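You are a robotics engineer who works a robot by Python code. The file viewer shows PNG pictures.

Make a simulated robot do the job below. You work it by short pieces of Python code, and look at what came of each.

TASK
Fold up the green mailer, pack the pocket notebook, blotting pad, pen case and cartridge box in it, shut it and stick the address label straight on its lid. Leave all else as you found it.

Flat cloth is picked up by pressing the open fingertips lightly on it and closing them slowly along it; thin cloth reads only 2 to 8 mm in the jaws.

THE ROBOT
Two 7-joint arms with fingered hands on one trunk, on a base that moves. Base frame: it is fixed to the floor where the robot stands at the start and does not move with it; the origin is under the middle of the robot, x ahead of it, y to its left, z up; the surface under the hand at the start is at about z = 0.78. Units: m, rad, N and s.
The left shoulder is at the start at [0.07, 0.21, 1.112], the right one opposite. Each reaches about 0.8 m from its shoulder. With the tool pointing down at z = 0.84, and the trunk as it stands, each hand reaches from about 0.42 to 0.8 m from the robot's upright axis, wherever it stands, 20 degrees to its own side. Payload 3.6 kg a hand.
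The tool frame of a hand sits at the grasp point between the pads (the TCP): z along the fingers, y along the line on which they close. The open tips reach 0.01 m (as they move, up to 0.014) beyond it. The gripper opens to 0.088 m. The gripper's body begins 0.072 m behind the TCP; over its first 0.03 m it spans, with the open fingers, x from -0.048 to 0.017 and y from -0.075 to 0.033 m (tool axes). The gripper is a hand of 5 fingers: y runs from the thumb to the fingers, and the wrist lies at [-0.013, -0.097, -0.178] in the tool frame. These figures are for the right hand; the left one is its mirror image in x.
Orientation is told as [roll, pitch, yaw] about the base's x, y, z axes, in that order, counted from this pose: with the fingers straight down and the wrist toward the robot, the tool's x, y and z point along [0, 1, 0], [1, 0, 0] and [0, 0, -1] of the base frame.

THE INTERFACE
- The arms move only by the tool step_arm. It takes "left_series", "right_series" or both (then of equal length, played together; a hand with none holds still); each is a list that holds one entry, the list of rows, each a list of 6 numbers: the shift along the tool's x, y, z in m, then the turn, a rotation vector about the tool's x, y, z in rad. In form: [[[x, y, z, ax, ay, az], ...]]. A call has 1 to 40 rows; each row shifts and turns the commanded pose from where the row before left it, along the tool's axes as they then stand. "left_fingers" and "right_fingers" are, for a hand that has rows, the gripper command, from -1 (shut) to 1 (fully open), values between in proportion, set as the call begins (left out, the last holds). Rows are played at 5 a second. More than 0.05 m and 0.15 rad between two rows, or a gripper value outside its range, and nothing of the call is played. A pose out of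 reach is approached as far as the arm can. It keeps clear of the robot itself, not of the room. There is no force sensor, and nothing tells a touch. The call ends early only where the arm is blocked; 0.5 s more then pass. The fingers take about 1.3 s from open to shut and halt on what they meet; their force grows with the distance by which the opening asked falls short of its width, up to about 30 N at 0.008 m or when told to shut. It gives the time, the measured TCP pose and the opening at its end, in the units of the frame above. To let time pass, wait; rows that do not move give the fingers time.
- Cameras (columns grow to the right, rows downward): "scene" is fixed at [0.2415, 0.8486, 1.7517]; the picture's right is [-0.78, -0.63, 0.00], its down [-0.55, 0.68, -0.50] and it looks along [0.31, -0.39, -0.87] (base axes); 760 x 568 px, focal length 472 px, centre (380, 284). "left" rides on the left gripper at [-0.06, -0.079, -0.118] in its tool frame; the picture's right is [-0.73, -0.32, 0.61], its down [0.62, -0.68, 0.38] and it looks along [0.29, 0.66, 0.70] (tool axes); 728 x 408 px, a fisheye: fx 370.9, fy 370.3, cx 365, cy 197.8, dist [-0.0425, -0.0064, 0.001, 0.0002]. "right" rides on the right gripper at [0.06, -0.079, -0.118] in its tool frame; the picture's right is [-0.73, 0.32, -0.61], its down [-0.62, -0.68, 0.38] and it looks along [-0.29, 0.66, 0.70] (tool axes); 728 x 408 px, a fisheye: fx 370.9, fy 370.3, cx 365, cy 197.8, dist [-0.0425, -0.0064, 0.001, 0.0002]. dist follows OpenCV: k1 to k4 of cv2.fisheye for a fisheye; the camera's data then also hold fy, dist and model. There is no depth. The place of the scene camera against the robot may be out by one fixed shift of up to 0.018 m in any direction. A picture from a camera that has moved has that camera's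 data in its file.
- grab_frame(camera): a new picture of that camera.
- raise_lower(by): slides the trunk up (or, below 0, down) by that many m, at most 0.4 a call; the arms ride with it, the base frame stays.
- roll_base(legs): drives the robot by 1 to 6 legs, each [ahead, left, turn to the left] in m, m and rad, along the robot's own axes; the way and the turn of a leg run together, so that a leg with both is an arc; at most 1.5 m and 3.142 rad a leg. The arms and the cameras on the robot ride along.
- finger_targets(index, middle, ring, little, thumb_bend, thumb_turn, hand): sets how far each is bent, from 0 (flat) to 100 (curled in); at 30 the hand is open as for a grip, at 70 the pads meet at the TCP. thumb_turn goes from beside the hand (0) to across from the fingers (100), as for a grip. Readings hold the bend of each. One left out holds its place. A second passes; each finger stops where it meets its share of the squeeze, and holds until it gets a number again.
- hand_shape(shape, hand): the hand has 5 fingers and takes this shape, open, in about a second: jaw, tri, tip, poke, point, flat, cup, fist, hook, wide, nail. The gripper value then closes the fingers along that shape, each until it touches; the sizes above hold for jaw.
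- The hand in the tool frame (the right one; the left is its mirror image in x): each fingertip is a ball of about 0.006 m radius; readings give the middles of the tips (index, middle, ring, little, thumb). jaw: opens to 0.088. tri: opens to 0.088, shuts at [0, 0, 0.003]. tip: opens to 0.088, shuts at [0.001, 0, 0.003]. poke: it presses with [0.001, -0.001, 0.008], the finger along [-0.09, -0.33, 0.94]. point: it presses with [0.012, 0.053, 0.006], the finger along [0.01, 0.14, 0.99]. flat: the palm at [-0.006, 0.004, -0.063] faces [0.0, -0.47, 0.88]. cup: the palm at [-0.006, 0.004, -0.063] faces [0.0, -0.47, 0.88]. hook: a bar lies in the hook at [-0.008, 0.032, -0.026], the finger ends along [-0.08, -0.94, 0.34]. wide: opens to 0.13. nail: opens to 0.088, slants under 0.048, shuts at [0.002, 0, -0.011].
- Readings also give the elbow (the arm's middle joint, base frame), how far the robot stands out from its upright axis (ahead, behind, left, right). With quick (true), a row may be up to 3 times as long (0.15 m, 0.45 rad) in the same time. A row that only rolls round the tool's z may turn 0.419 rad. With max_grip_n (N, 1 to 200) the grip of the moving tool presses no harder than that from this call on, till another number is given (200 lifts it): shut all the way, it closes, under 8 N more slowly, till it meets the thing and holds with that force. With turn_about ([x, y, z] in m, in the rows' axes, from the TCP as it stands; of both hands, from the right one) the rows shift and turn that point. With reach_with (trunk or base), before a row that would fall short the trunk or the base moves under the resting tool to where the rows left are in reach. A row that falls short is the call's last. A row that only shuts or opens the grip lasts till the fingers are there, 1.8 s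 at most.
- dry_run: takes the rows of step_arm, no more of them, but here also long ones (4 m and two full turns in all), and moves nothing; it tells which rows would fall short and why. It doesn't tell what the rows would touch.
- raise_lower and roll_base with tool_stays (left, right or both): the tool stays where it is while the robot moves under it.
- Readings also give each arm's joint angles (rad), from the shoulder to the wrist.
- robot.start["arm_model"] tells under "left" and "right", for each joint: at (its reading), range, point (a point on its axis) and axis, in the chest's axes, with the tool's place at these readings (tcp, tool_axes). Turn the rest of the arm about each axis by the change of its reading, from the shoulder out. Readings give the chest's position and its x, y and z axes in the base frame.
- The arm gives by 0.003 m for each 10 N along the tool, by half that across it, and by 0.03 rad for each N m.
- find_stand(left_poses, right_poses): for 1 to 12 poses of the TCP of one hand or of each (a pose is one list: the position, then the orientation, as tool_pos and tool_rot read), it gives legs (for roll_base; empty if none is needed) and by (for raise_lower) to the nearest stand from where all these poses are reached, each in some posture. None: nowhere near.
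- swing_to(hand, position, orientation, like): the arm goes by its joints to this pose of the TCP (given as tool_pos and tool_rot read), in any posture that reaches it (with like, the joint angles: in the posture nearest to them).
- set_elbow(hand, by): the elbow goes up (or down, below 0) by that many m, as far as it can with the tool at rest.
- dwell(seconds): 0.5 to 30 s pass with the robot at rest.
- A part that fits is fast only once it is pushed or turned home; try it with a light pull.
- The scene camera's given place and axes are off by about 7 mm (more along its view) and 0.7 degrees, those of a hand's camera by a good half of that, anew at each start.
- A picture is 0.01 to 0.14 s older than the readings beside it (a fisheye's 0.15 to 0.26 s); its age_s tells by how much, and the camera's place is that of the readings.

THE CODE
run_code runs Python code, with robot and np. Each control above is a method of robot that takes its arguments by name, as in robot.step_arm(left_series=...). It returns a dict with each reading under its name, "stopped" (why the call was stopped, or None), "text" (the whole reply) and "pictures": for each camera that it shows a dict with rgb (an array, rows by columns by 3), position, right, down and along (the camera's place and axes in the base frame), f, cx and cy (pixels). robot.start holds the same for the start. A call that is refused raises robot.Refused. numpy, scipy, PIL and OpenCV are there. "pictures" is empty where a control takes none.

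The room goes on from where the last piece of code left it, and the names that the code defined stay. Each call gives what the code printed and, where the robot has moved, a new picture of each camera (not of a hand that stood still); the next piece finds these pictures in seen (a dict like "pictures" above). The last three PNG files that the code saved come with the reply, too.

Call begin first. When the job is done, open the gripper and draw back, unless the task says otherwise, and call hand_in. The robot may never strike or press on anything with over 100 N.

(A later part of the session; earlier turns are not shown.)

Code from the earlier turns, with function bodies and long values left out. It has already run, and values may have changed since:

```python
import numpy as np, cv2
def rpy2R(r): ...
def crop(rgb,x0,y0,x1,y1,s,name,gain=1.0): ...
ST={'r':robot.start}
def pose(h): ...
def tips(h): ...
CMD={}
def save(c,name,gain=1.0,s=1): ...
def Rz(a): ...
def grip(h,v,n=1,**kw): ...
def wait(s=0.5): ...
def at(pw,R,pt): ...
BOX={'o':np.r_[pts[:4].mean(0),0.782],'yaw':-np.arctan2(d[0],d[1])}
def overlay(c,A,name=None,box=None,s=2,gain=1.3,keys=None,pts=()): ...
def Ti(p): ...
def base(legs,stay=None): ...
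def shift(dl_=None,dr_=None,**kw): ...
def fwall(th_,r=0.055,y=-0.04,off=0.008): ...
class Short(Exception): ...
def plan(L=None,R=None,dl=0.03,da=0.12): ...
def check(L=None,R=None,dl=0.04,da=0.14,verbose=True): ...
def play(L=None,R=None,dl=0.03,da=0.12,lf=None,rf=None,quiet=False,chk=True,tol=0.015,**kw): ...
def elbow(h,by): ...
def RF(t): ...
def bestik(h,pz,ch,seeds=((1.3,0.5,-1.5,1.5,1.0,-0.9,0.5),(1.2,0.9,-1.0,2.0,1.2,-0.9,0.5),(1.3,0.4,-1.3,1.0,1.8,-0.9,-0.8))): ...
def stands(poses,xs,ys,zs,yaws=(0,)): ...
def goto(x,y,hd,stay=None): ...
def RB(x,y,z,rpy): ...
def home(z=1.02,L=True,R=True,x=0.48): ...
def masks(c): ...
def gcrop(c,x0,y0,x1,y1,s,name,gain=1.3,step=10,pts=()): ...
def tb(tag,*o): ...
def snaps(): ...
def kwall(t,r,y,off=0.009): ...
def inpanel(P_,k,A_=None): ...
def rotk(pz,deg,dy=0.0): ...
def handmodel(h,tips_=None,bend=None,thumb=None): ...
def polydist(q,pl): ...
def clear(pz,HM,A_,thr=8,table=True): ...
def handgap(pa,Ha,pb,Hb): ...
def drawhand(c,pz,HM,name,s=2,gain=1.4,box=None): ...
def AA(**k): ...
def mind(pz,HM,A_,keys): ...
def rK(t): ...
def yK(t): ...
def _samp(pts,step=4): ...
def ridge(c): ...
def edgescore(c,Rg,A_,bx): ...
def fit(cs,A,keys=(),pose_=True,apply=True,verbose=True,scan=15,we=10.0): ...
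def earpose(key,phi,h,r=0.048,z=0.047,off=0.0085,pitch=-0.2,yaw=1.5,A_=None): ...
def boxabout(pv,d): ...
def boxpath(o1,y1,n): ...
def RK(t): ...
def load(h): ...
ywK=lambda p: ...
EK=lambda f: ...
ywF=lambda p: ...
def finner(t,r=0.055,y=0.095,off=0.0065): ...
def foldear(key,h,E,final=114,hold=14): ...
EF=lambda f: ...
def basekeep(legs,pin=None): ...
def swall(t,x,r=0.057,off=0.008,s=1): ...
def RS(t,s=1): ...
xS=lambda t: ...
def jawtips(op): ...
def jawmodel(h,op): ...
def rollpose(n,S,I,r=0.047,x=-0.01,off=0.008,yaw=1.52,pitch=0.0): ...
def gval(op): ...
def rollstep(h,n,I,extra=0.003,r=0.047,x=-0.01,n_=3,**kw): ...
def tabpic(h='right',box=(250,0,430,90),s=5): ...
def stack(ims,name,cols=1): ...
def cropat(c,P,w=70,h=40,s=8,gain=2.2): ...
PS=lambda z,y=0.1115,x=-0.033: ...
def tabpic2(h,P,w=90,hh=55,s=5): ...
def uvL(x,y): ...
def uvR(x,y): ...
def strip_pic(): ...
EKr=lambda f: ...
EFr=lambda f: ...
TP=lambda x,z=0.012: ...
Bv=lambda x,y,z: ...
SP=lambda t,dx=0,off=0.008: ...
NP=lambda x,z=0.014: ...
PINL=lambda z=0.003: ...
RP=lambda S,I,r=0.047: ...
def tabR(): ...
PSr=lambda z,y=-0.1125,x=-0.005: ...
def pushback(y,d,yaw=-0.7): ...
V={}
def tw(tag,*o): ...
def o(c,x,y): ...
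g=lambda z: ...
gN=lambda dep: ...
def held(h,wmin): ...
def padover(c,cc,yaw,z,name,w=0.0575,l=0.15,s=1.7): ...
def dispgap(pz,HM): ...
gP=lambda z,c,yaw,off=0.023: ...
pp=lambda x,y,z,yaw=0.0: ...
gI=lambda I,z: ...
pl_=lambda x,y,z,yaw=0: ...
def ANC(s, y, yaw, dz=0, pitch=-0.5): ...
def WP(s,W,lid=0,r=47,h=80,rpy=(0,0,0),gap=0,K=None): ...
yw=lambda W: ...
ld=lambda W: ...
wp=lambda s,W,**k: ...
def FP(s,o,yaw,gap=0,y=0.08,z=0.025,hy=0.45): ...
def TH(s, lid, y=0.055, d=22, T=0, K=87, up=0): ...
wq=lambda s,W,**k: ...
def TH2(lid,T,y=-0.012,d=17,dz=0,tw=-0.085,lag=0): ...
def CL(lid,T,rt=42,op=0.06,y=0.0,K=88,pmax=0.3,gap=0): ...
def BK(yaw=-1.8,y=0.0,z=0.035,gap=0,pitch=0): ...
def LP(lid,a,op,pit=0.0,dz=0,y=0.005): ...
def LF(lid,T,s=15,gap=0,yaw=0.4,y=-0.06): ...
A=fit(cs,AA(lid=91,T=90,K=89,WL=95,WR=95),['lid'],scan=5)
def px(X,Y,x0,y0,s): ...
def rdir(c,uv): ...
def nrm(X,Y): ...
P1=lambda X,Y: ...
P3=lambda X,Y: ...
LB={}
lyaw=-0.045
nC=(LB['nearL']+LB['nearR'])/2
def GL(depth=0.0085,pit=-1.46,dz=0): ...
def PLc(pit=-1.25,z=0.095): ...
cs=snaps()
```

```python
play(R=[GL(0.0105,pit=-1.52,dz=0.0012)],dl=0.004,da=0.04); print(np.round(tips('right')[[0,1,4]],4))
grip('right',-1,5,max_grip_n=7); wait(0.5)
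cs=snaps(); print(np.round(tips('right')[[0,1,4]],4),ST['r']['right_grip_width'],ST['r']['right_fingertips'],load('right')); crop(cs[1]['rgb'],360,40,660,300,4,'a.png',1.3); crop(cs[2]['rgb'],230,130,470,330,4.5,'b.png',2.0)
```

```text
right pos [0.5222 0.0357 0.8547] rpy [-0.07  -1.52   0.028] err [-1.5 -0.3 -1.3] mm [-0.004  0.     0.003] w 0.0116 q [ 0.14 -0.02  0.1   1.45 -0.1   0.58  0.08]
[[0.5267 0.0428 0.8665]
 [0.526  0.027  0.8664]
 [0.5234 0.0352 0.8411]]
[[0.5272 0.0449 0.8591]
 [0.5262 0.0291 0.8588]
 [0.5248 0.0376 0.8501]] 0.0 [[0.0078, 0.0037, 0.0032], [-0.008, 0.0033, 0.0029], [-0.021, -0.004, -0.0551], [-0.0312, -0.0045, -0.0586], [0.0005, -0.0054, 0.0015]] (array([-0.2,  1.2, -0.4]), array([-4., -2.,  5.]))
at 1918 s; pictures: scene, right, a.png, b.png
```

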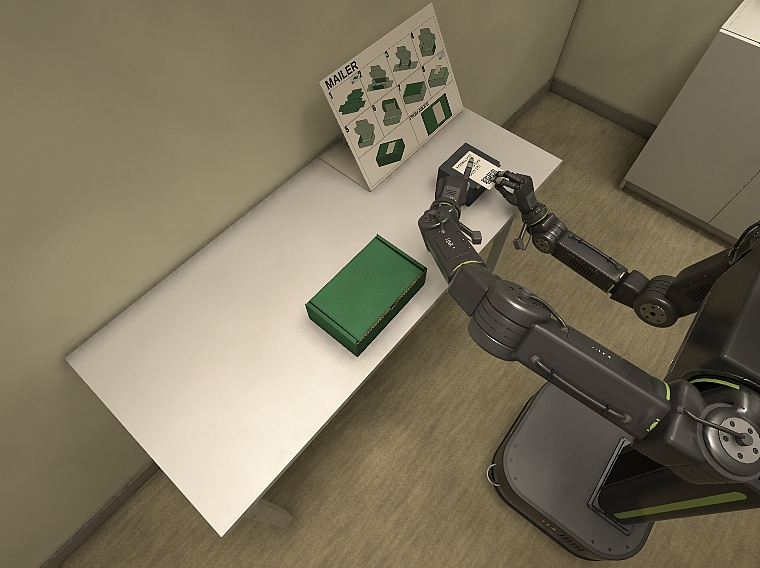

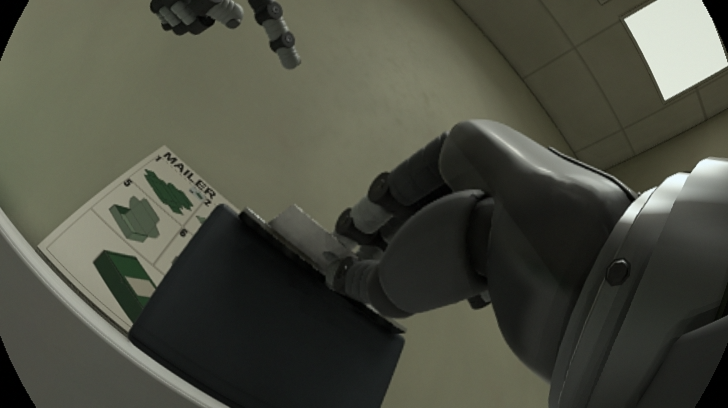

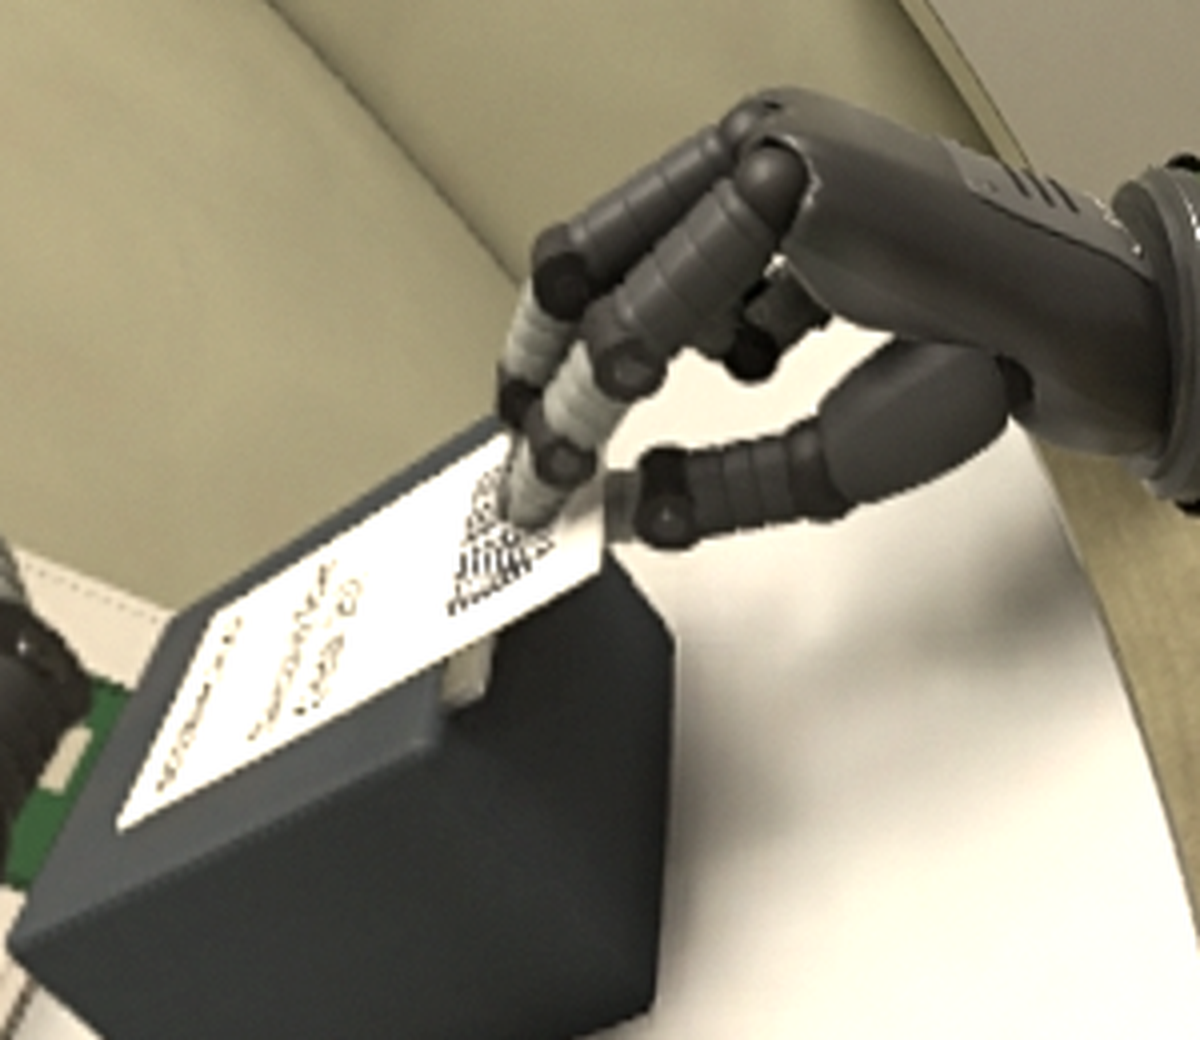

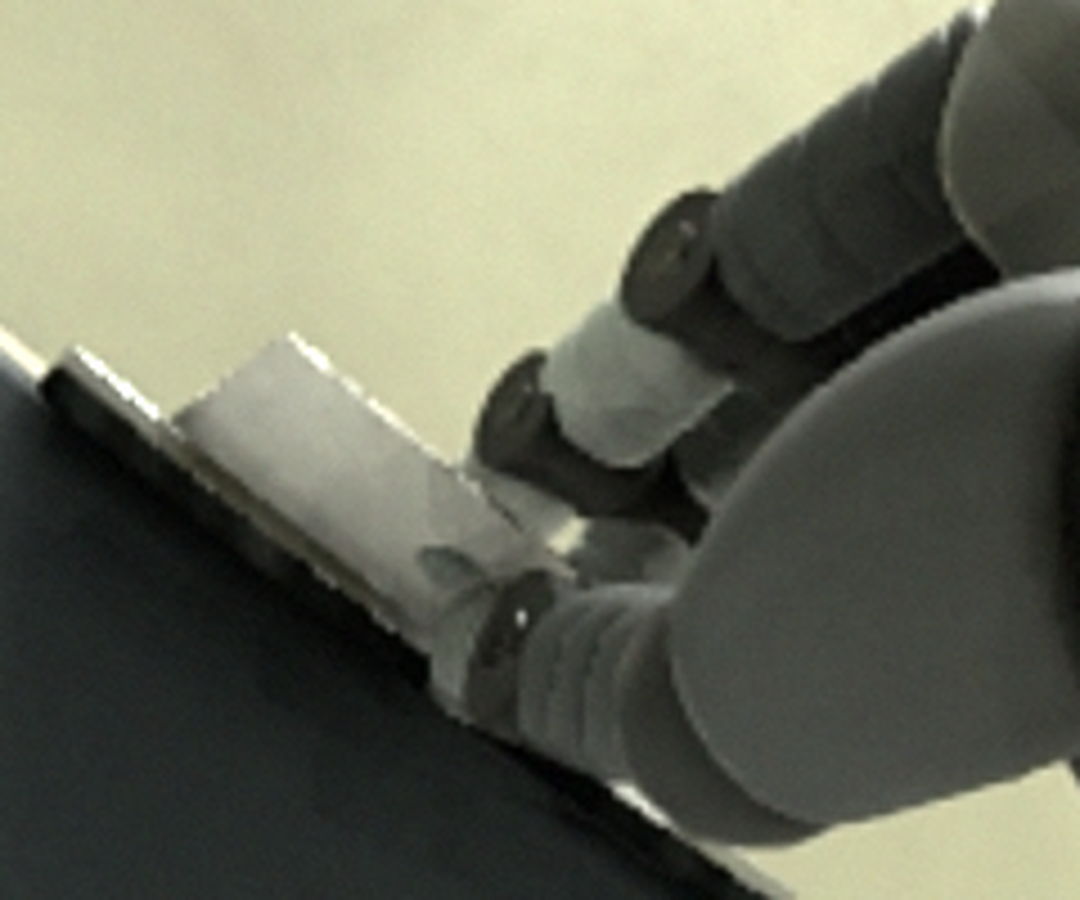

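```python
p,R=CMD['right']; ux=Rz(lyaw)@np.array([1,0,0.])
play(R=[(p-0.012*ux+np.array([0,0,0.003]),R)],dl=0.002); print(load('right'))
cs=snaps(); crop(cs[1]['rgb'],360,40,660,340,3.5,'a.png',1.3); crop(cs[2]['rgb'],130,130,470,400,3.5,'b.png',2.0)
```

```text
right pos [0.5105 0.0353 0.8585] rpy [-0.073 -1.52   0.031] err [-1.2 -1.2 -0.5] mm [-0.004  0.     0.003] w 0.0 q [ 0.1  -0.02  0.09  1.51 -0.1   0.56  0.08]
(array([-1.2, -1.2, -0.5]), array([-4.,  0.,  3.]))
at 1920 s; pictures: scene, right, a.png, b.png
```

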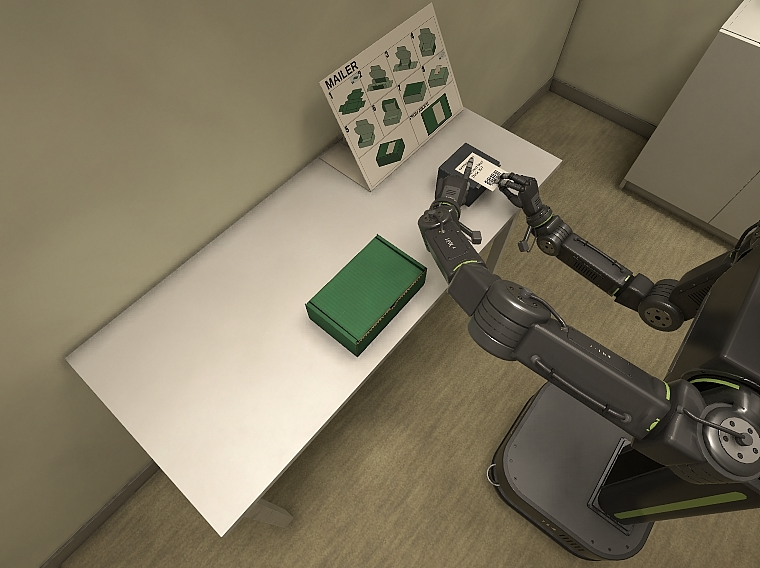

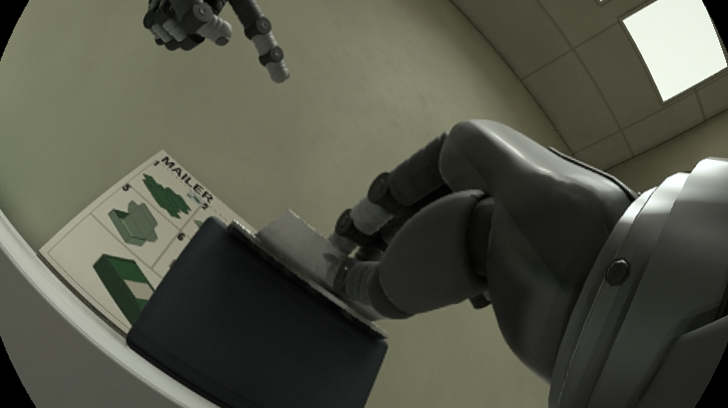

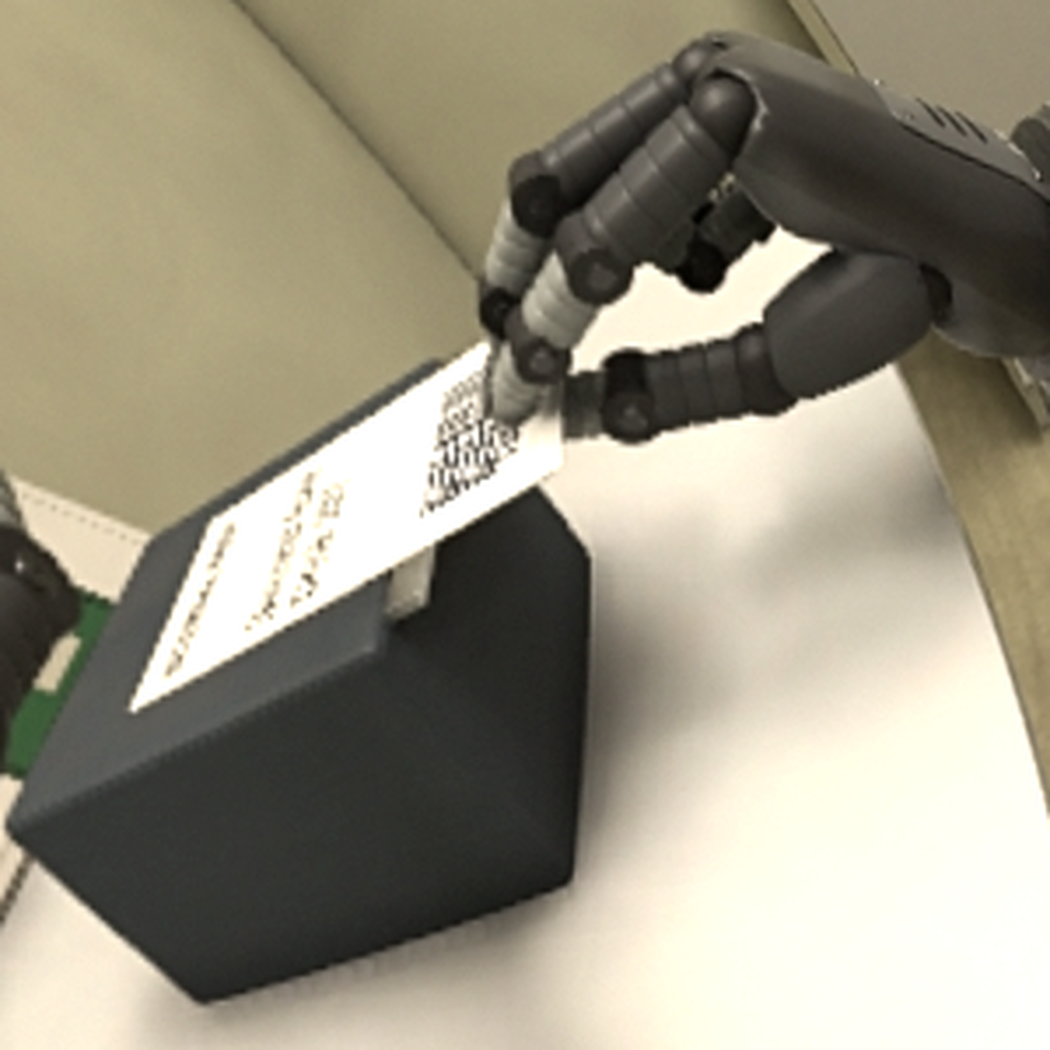

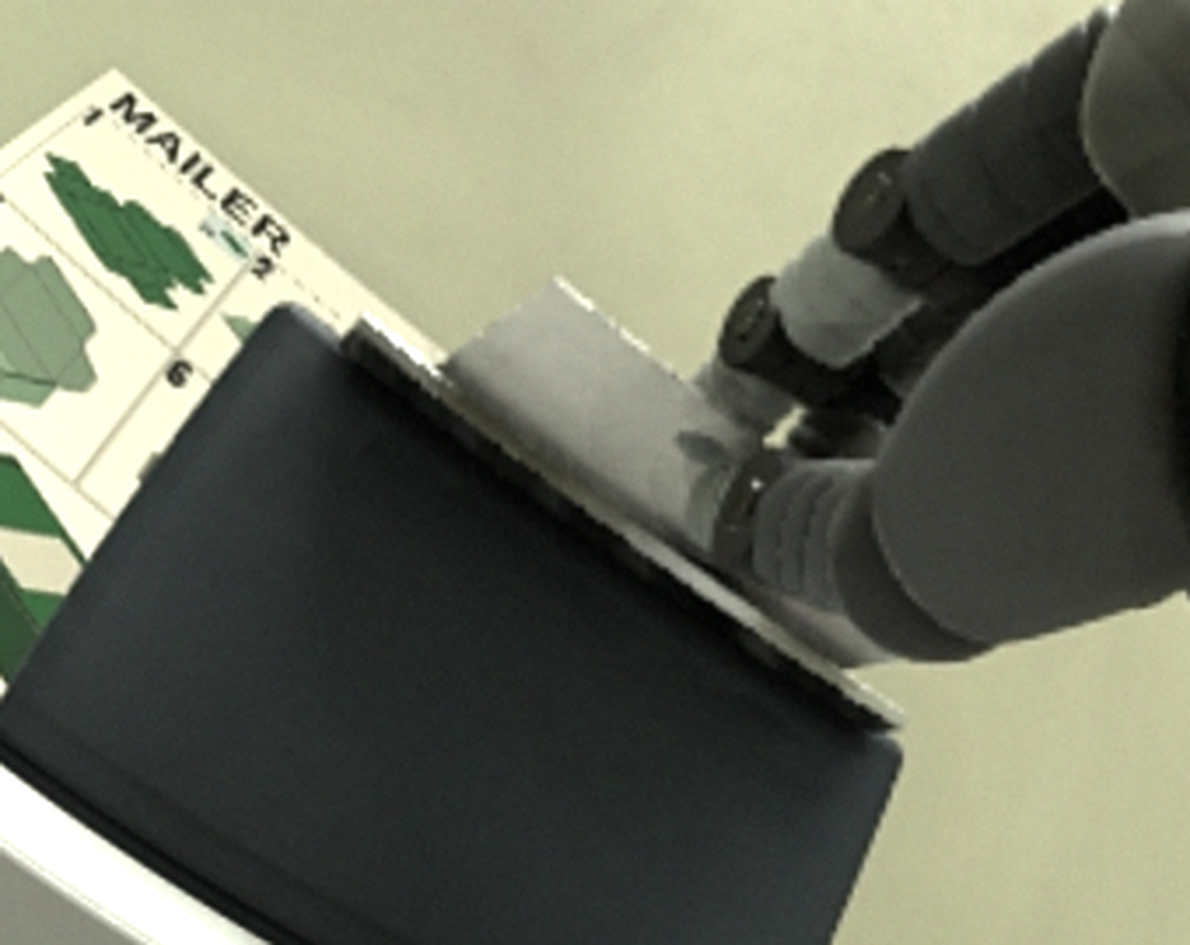

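```python
p,R=CMD['right']
play(R=[(p-0.015*ux+np.array([0,0,0.012]),R),(p-0.022*ux+np.array([0,0,0.035]),R)],dl=0.004); print(load('right'))
cs=snaps(); save(cs[1],'a.png',1.3,1.7); save(cs[2],'b.png',2.0,1.7)
```

```text
right pos [0.4877 0.037  0.8928] rpy [-0.073 -1.52   0.033] err [-2.1 -0.5 -1.2] mm [-0.004  0.     0.005] w 0.0 q [ 0.03 -0.02  0.09  1.71 -0.1   0.43  0.09]
(array([-2.1, -0.5, -1.2]), array([-4.,  0.,  5.]))
at 1924 s; pictures: scene, right, a.png, b.png
```

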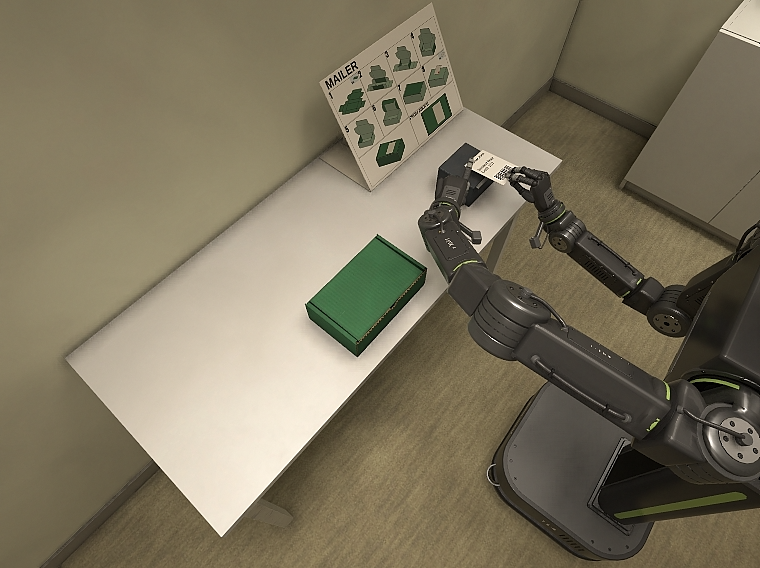

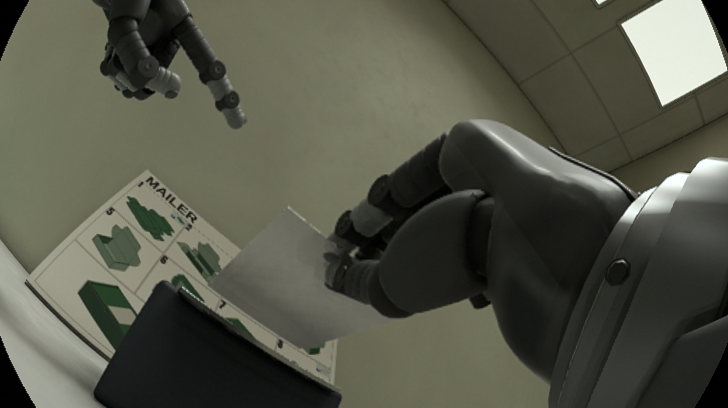

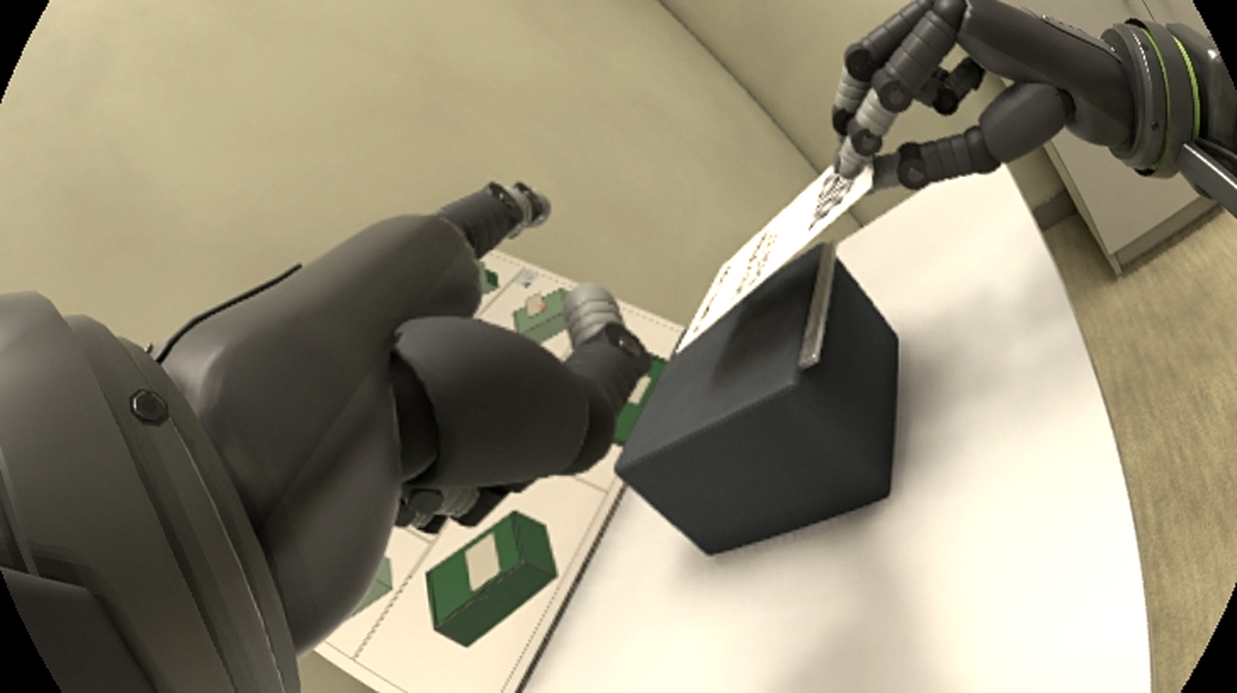

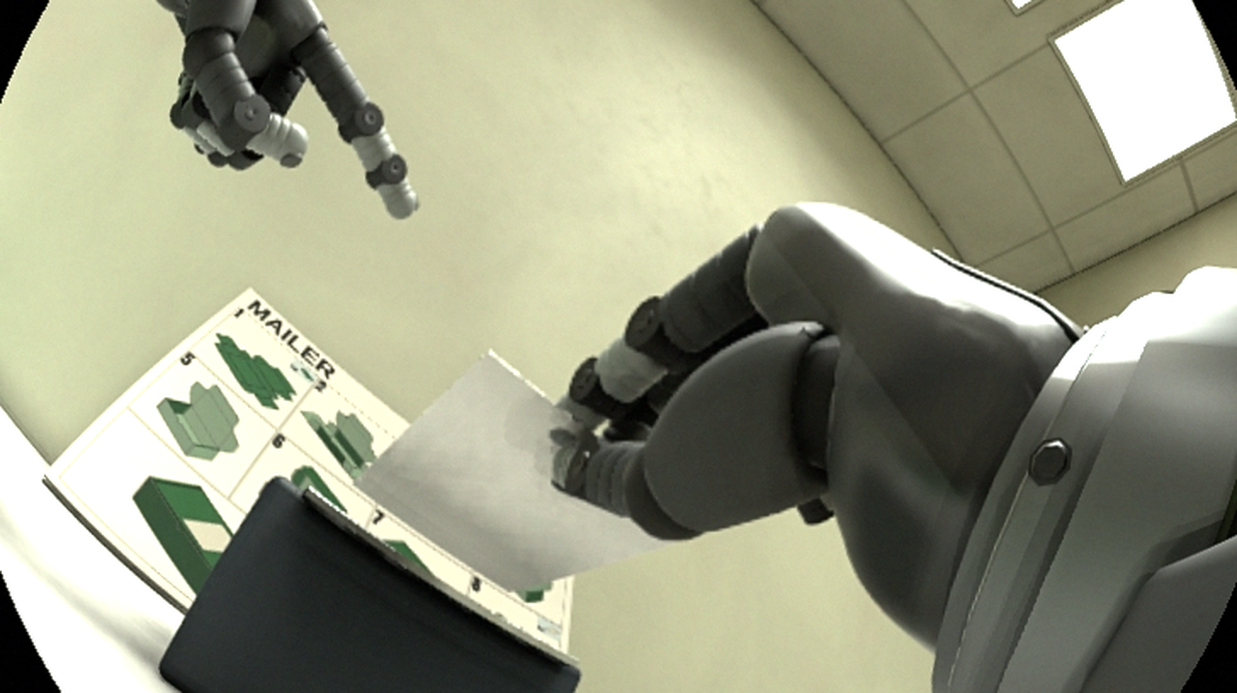

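```python
import inspect
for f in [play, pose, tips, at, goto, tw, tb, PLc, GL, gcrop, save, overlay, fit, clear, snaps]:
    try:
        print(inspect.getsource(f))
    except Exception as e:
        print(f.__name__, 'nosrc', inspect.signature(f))
print(pose('left')); print(pose('right')); print(CMD)
print(BOX, A)
snaps()
save('scene','s.png'); save('left','l.png'); save('right','r.png')
```

```text
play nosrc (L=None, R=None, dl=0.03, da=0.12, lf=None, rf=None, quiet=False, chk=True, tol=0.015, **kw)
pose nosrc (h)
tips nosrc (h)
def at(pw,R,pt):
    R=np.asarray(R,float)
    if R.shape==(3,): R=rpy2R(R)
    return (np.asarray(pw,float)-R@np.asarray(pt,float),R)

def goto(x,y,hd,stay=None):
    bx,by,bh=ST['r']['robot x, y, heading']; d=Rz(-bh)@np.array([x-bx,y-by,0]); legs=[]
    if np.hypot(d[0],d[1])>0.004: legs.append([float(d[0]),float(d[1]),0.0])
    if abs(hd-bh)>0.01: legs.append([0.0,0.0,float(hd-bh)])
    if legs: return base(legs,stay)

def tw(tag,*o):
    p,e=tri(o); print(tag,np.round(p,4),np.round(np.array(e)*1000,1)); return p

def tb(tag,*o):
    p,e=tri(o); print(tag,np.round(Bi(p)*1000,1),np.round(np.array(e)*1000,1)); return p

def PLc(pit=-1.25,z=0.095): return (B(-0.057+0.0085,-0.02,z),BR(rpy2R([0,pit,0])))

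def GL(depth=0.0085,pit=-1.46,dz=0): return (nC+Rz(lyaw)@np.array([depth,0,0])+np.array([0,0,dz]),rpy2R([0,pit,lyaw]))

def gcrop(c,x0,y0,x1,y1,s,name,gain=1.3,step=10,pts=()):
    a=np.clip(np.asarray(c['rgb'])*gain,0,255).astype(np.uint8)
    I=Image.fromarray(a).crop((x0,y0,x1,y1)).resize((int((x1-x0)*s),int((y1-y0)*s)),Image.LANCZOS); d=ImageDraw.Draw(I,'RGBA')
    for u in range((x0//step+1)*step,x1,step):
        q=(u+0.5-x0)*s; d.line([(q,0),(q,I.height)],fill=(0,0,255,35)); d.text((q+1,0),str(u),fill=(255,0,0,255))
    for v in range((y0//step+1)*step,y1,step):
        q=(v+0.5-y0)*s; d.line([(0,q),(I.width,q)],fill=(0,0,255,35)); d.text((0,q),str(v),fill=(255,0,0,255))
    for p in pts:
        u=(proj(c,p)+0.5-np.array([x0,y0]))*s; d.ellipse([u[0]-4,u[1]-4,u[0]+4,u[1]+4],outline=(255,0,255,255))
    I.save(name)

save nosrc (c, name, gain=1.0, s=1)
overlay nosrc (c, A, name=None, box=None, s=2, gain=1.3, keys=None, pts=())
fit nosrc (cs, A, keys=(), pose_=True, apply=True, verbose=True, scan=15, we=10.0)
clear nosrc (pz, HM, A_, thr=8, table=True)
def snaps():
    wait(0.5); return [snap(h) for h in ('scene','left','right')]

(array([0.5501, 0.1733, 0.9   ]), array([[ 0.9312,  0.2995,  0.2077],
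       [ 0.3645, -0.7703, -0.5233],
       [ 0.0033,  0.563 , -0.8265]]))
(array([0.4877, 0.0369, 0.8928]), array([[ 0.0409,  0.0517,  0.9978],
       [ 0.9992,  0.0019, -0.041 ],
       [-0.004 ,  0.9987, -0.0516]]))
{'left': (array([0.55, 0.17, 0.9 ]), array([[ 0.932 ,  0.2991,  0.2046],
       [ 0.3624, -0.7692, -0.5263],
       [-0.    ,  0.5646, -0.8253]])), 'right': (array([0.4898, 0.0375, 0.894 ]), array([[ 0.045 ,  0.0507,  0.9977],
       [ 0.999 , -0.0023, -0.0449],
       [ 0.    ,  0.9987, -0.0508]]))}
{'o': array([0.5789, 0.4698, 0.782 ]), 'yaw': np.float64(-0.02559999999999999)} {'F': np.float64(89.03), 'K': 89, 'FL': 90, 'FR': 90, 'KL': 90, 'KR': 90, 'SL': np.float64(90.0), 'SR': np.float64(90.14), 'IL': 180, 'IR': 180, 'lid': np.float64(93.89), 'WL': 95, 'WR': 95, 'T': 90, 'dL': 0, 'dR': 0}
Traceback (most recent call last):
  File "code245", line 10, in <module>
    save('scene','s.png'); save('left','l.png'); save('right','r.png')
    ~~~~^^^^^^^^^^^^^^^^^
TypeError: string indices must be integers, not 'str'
at 1924 s; pictures: scene
```

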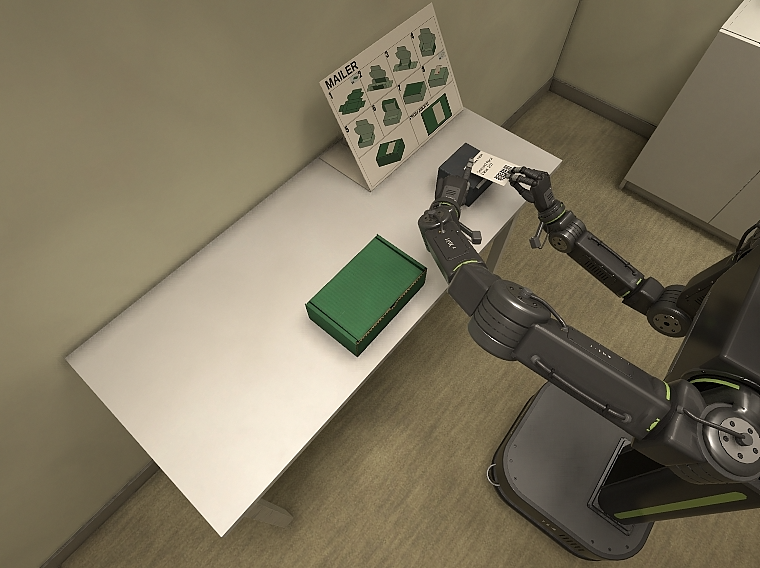

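```python
cs=snaps()
save(cs[1],'l.png',1.3,2); save(cs[2],'r.png',1.3,2)
gcrop(cs[0],430,125,570,215,8,'s.png')
print(tips('left')); print(tips('right'))
print(ST['r'].keys())
```

```text
[[0.5609 0.1176 0.9617]
 [0.5461 0.2053 0.9368]
 [0.557  0.2142 0.9373]
 [0.5648 0.2176 0.9392]
 [0.5389 0.1594 0.9333]]
[[0.4913 0.0449 0.8958]
 [0.491  0.0299 0.897 ]
 [0.4318 0.0182 0.8917]
 [0.4278 0.0081 0.8914]
 [0.489  0.0373 0.8873]]
dict_keys(['stopped', 'text', 'time_s', 'left_tool_pos', 'left_tool_rot', 'left_grip_width', 'left_shape', 'left_bend', 'left_fingertips', 'left_joint angles', 'left_elbow', 'right_tool_pos', 'right_tool_rot', 'right_grip_width', 'right_shape', 'right_bend', 'right_fingertips', 'right_joint angles', 'right_elbow', 'trunk travel left (down, up)', 'robot x, y, heading', 'stands out', 'chest position', 'chest axes', 'pictures'])
at 1925 s; pictures: scene, l.png, r.png, s.png
```

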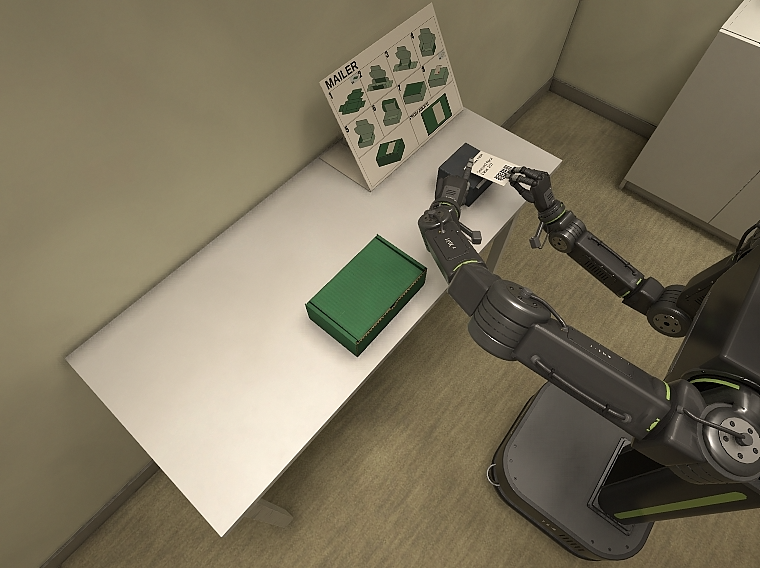

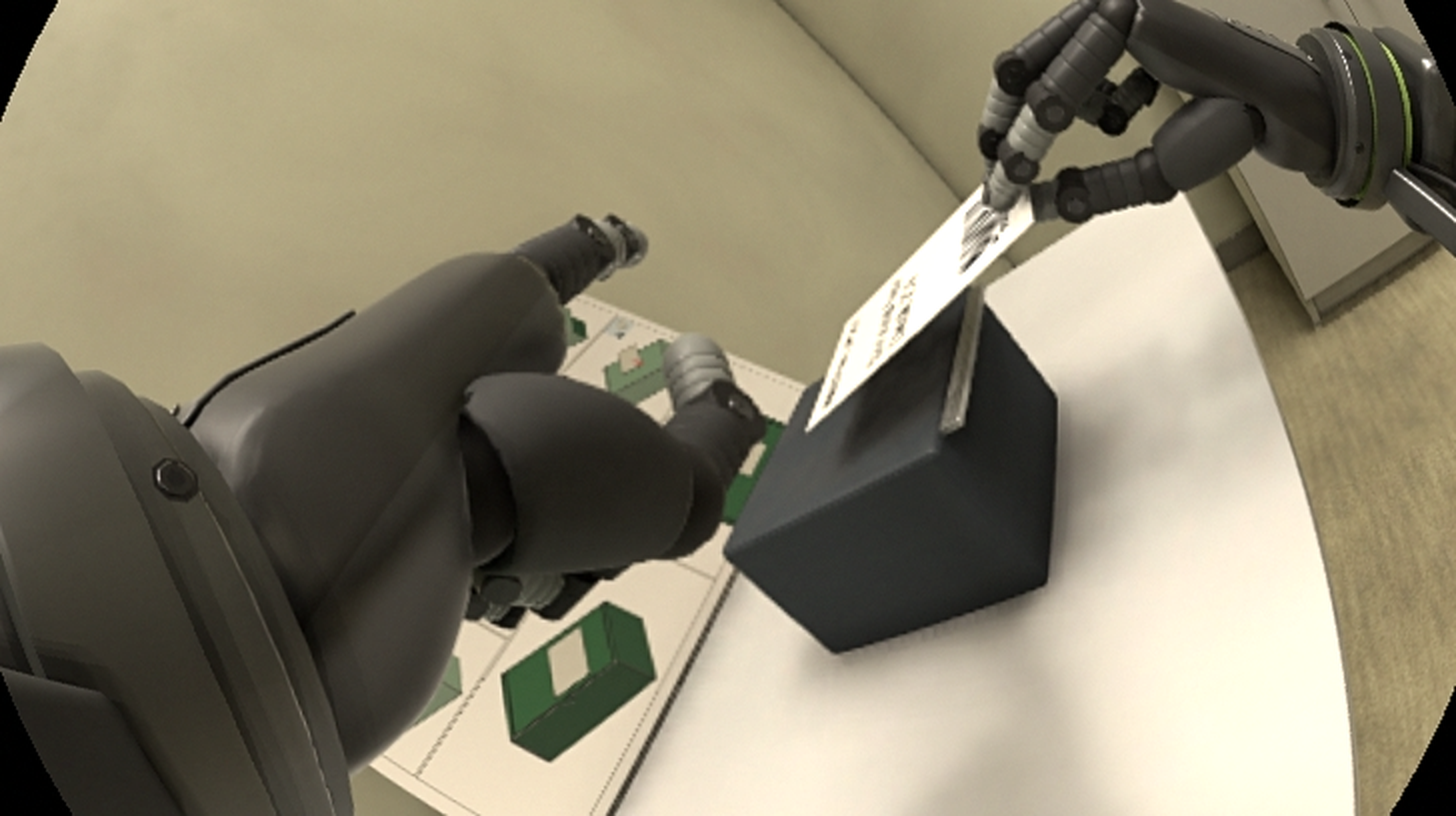

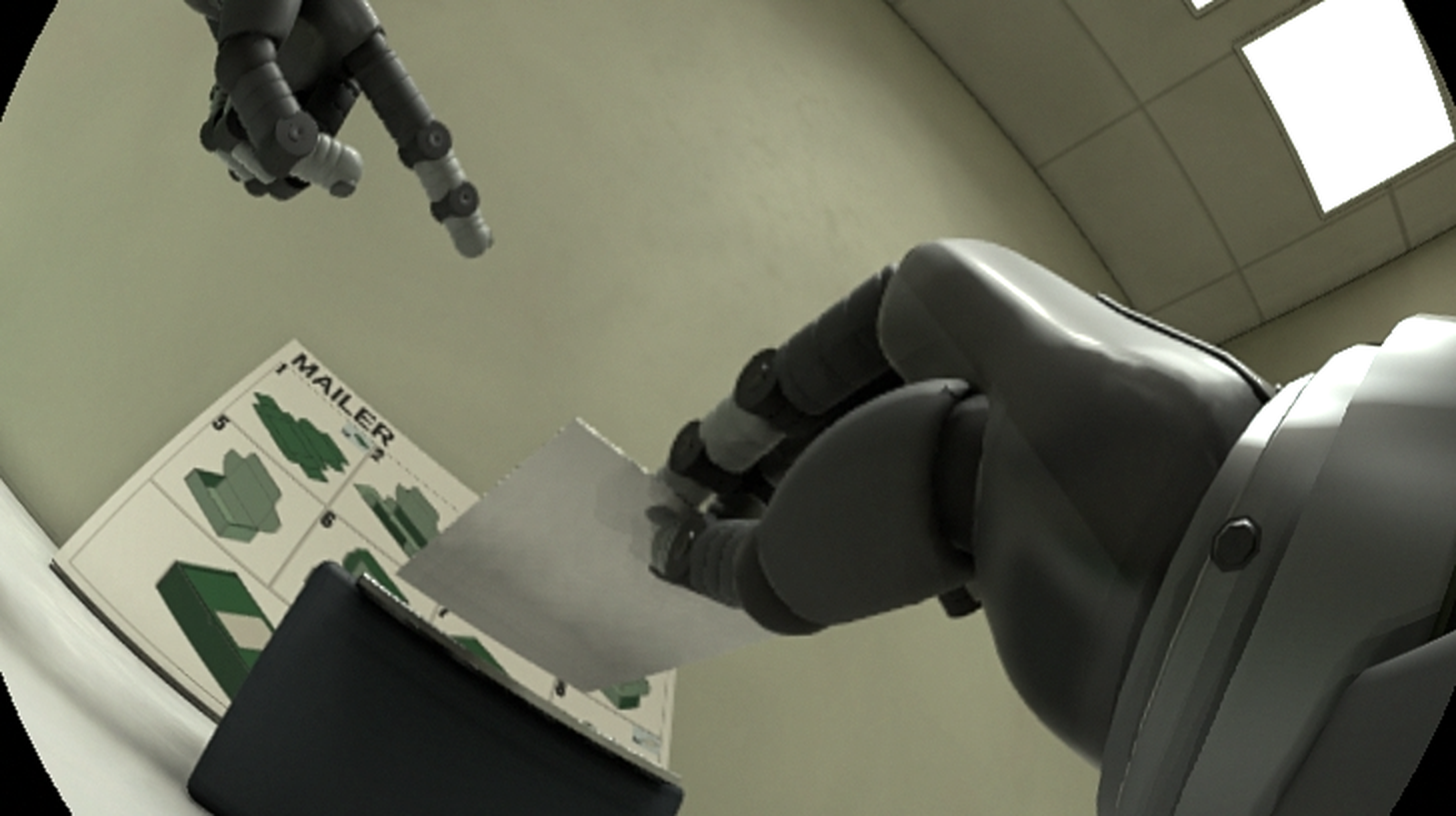

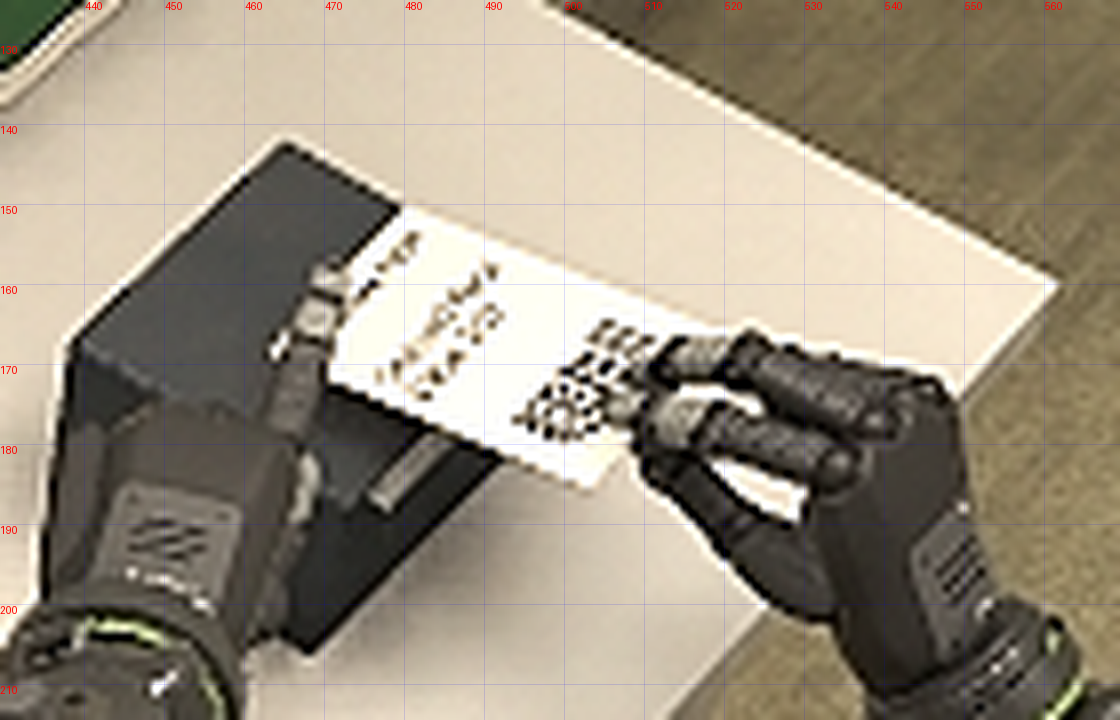

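```python
S,Lc,Rc=cs
fl=tw('farL',(Lc,403.5,215),(Rc,199,286))
fr=tw('farR',(Lc,422,163),(Rc,298,346))
nl=tw('nearL',(Lc,517,109),(Rc,288.5,208.5))
nl2=tw('nearL s',(S,503,186),(Rc,288.5,208.5))
fr2=tw('farR s',(S,479.5,150),(Rc,298,346))
print(np.linalg.norm(fl-fr),np.linalg.norm(fl-nl))
print(tips('right'))
gcrop(Lc,390,70,560,230,6,'l.png',1.0); gcrop(Rc,180,190,400,360,5,'r.png',1.5)
```

```text
farL [0.5939 0.0709 0.8728] [0.7 0.7]
farR [ 0.5955 -0.0074  0.8767] [1.5 1.5]
nearL [0.4825 0.0745 0.8916] [1.4 1.4]
nearL s [0.4842 0.0747 0.8912] [0.1 0.1]
farR s [ 0.5964 -0.0065  0.8768] [2.5 2.5]
0.0783444595170464 0.11311251750059753
[[0.4913 0.0449 0.8958]
 [0.491  0.0299 0.897 ]
 [0.4318 0.0182 0.8917]
 [0.4278 0.0081 0.8914]
 [0.489  0.0373 0.8873]]
at 1925 s; pictures: l.png, r.png
```

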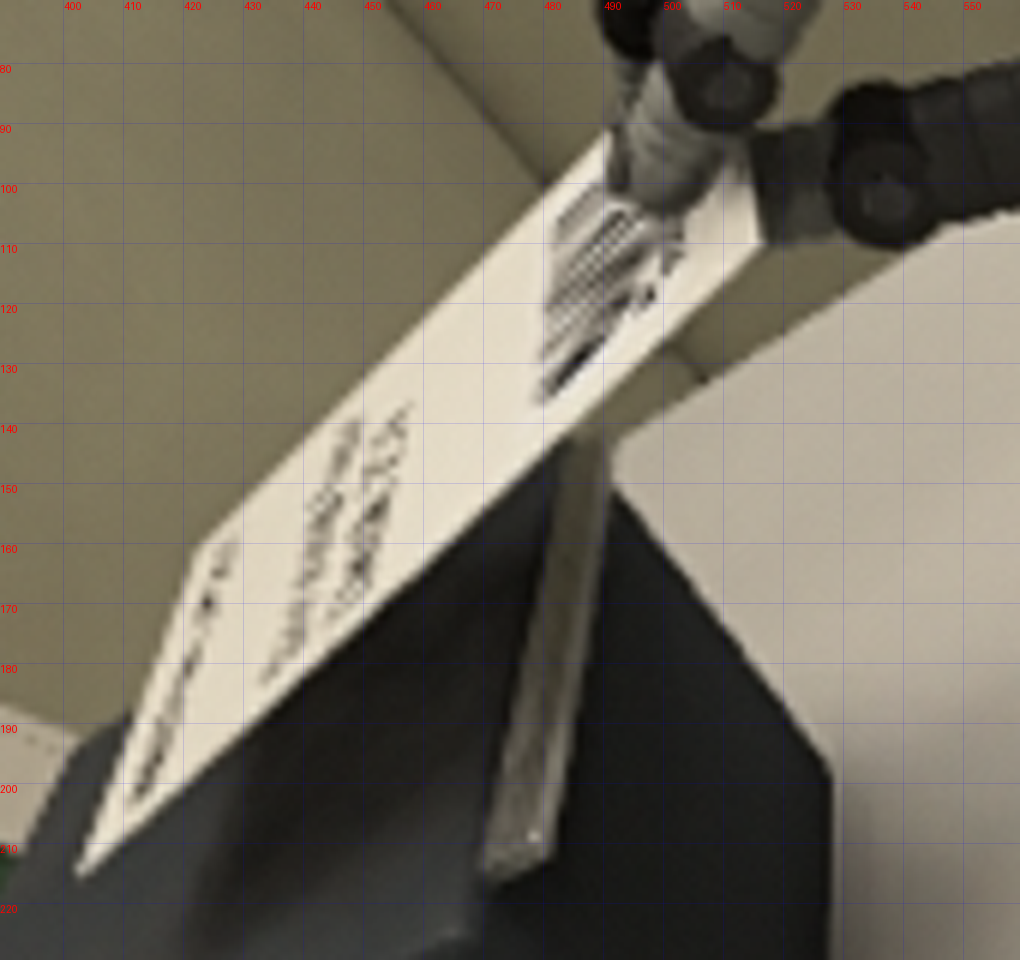

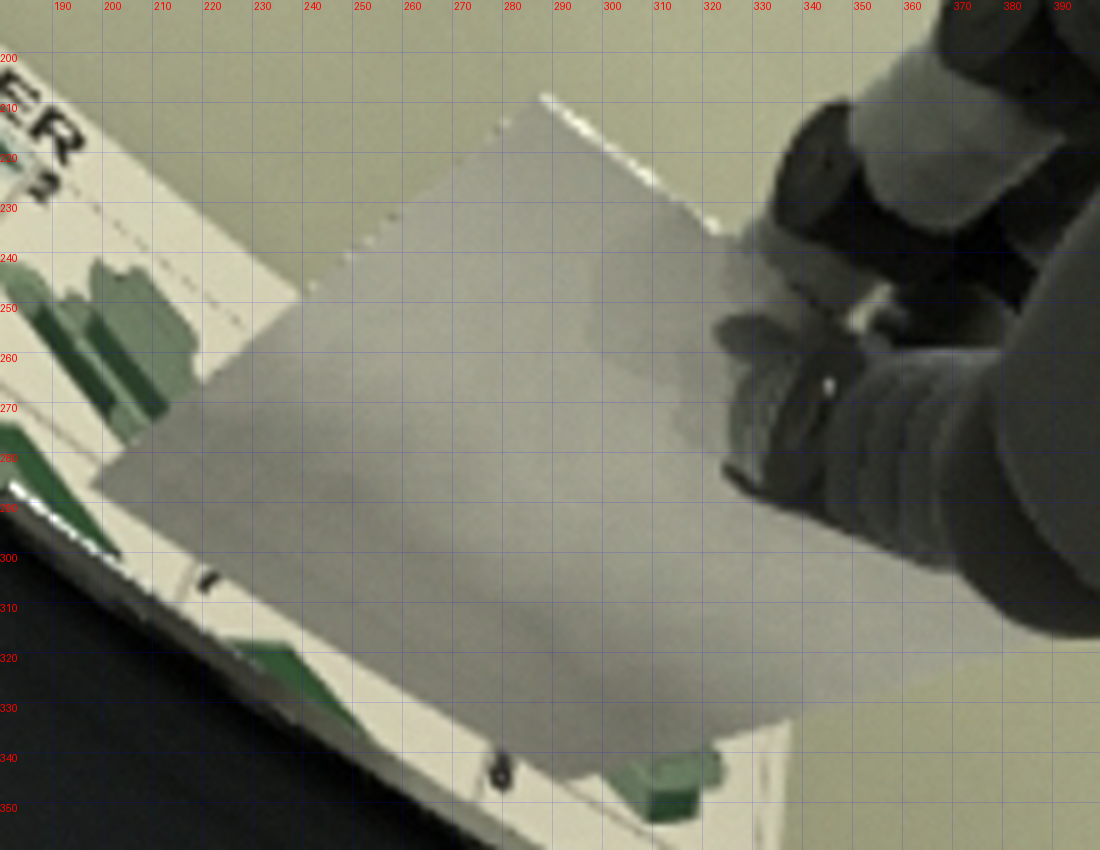

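```python
pL,RL_=CMD['left']; pR,RR_=CMD['right']
play(L=[(pL+np.array([-0.01,0.04,0.05]),RL_)],R=[(pR+np.array([0,0,0.045]),RR_)],dl=0.008)
cs=snaps(); S,Lc,Rc=cs
gcrop(Rc,180,190,400,360,4,'r.png',1.5)
wait(3); cs2=snaps()
gcrop(cs2[2],180,190,400,360,4,'r2.png',1.5)
print(ST['r']['right_grip_width'],ST['r']['right_bend'])
```

```text
left pos [0.5418 0.2119 0.9503] rpy [ 0.004 -0.598 -1.2  ] err [1.8 1.9 0.3] mm [ 0.003 -0.002  0.002] w 0.0397 q [ 1.84  0.29 -2.26  1.23  0.66  0.46  1.22]
right pos [0.4884 0.0366 0.9377] rpy [-0.084 -1.52   0.044] err [-1.4 -0.9 -1.3] mm [-0.004  0.     0.005] w 0.0 q [ 0.05 -0.    0.07  1.84 -0.08  0.28  0.08]
0.0 [70.0, 71.0, 100.0, 100.0, 70.0, 100.0]
at 1931 s; pictures: scene, right, left, r.png, r2.png
```

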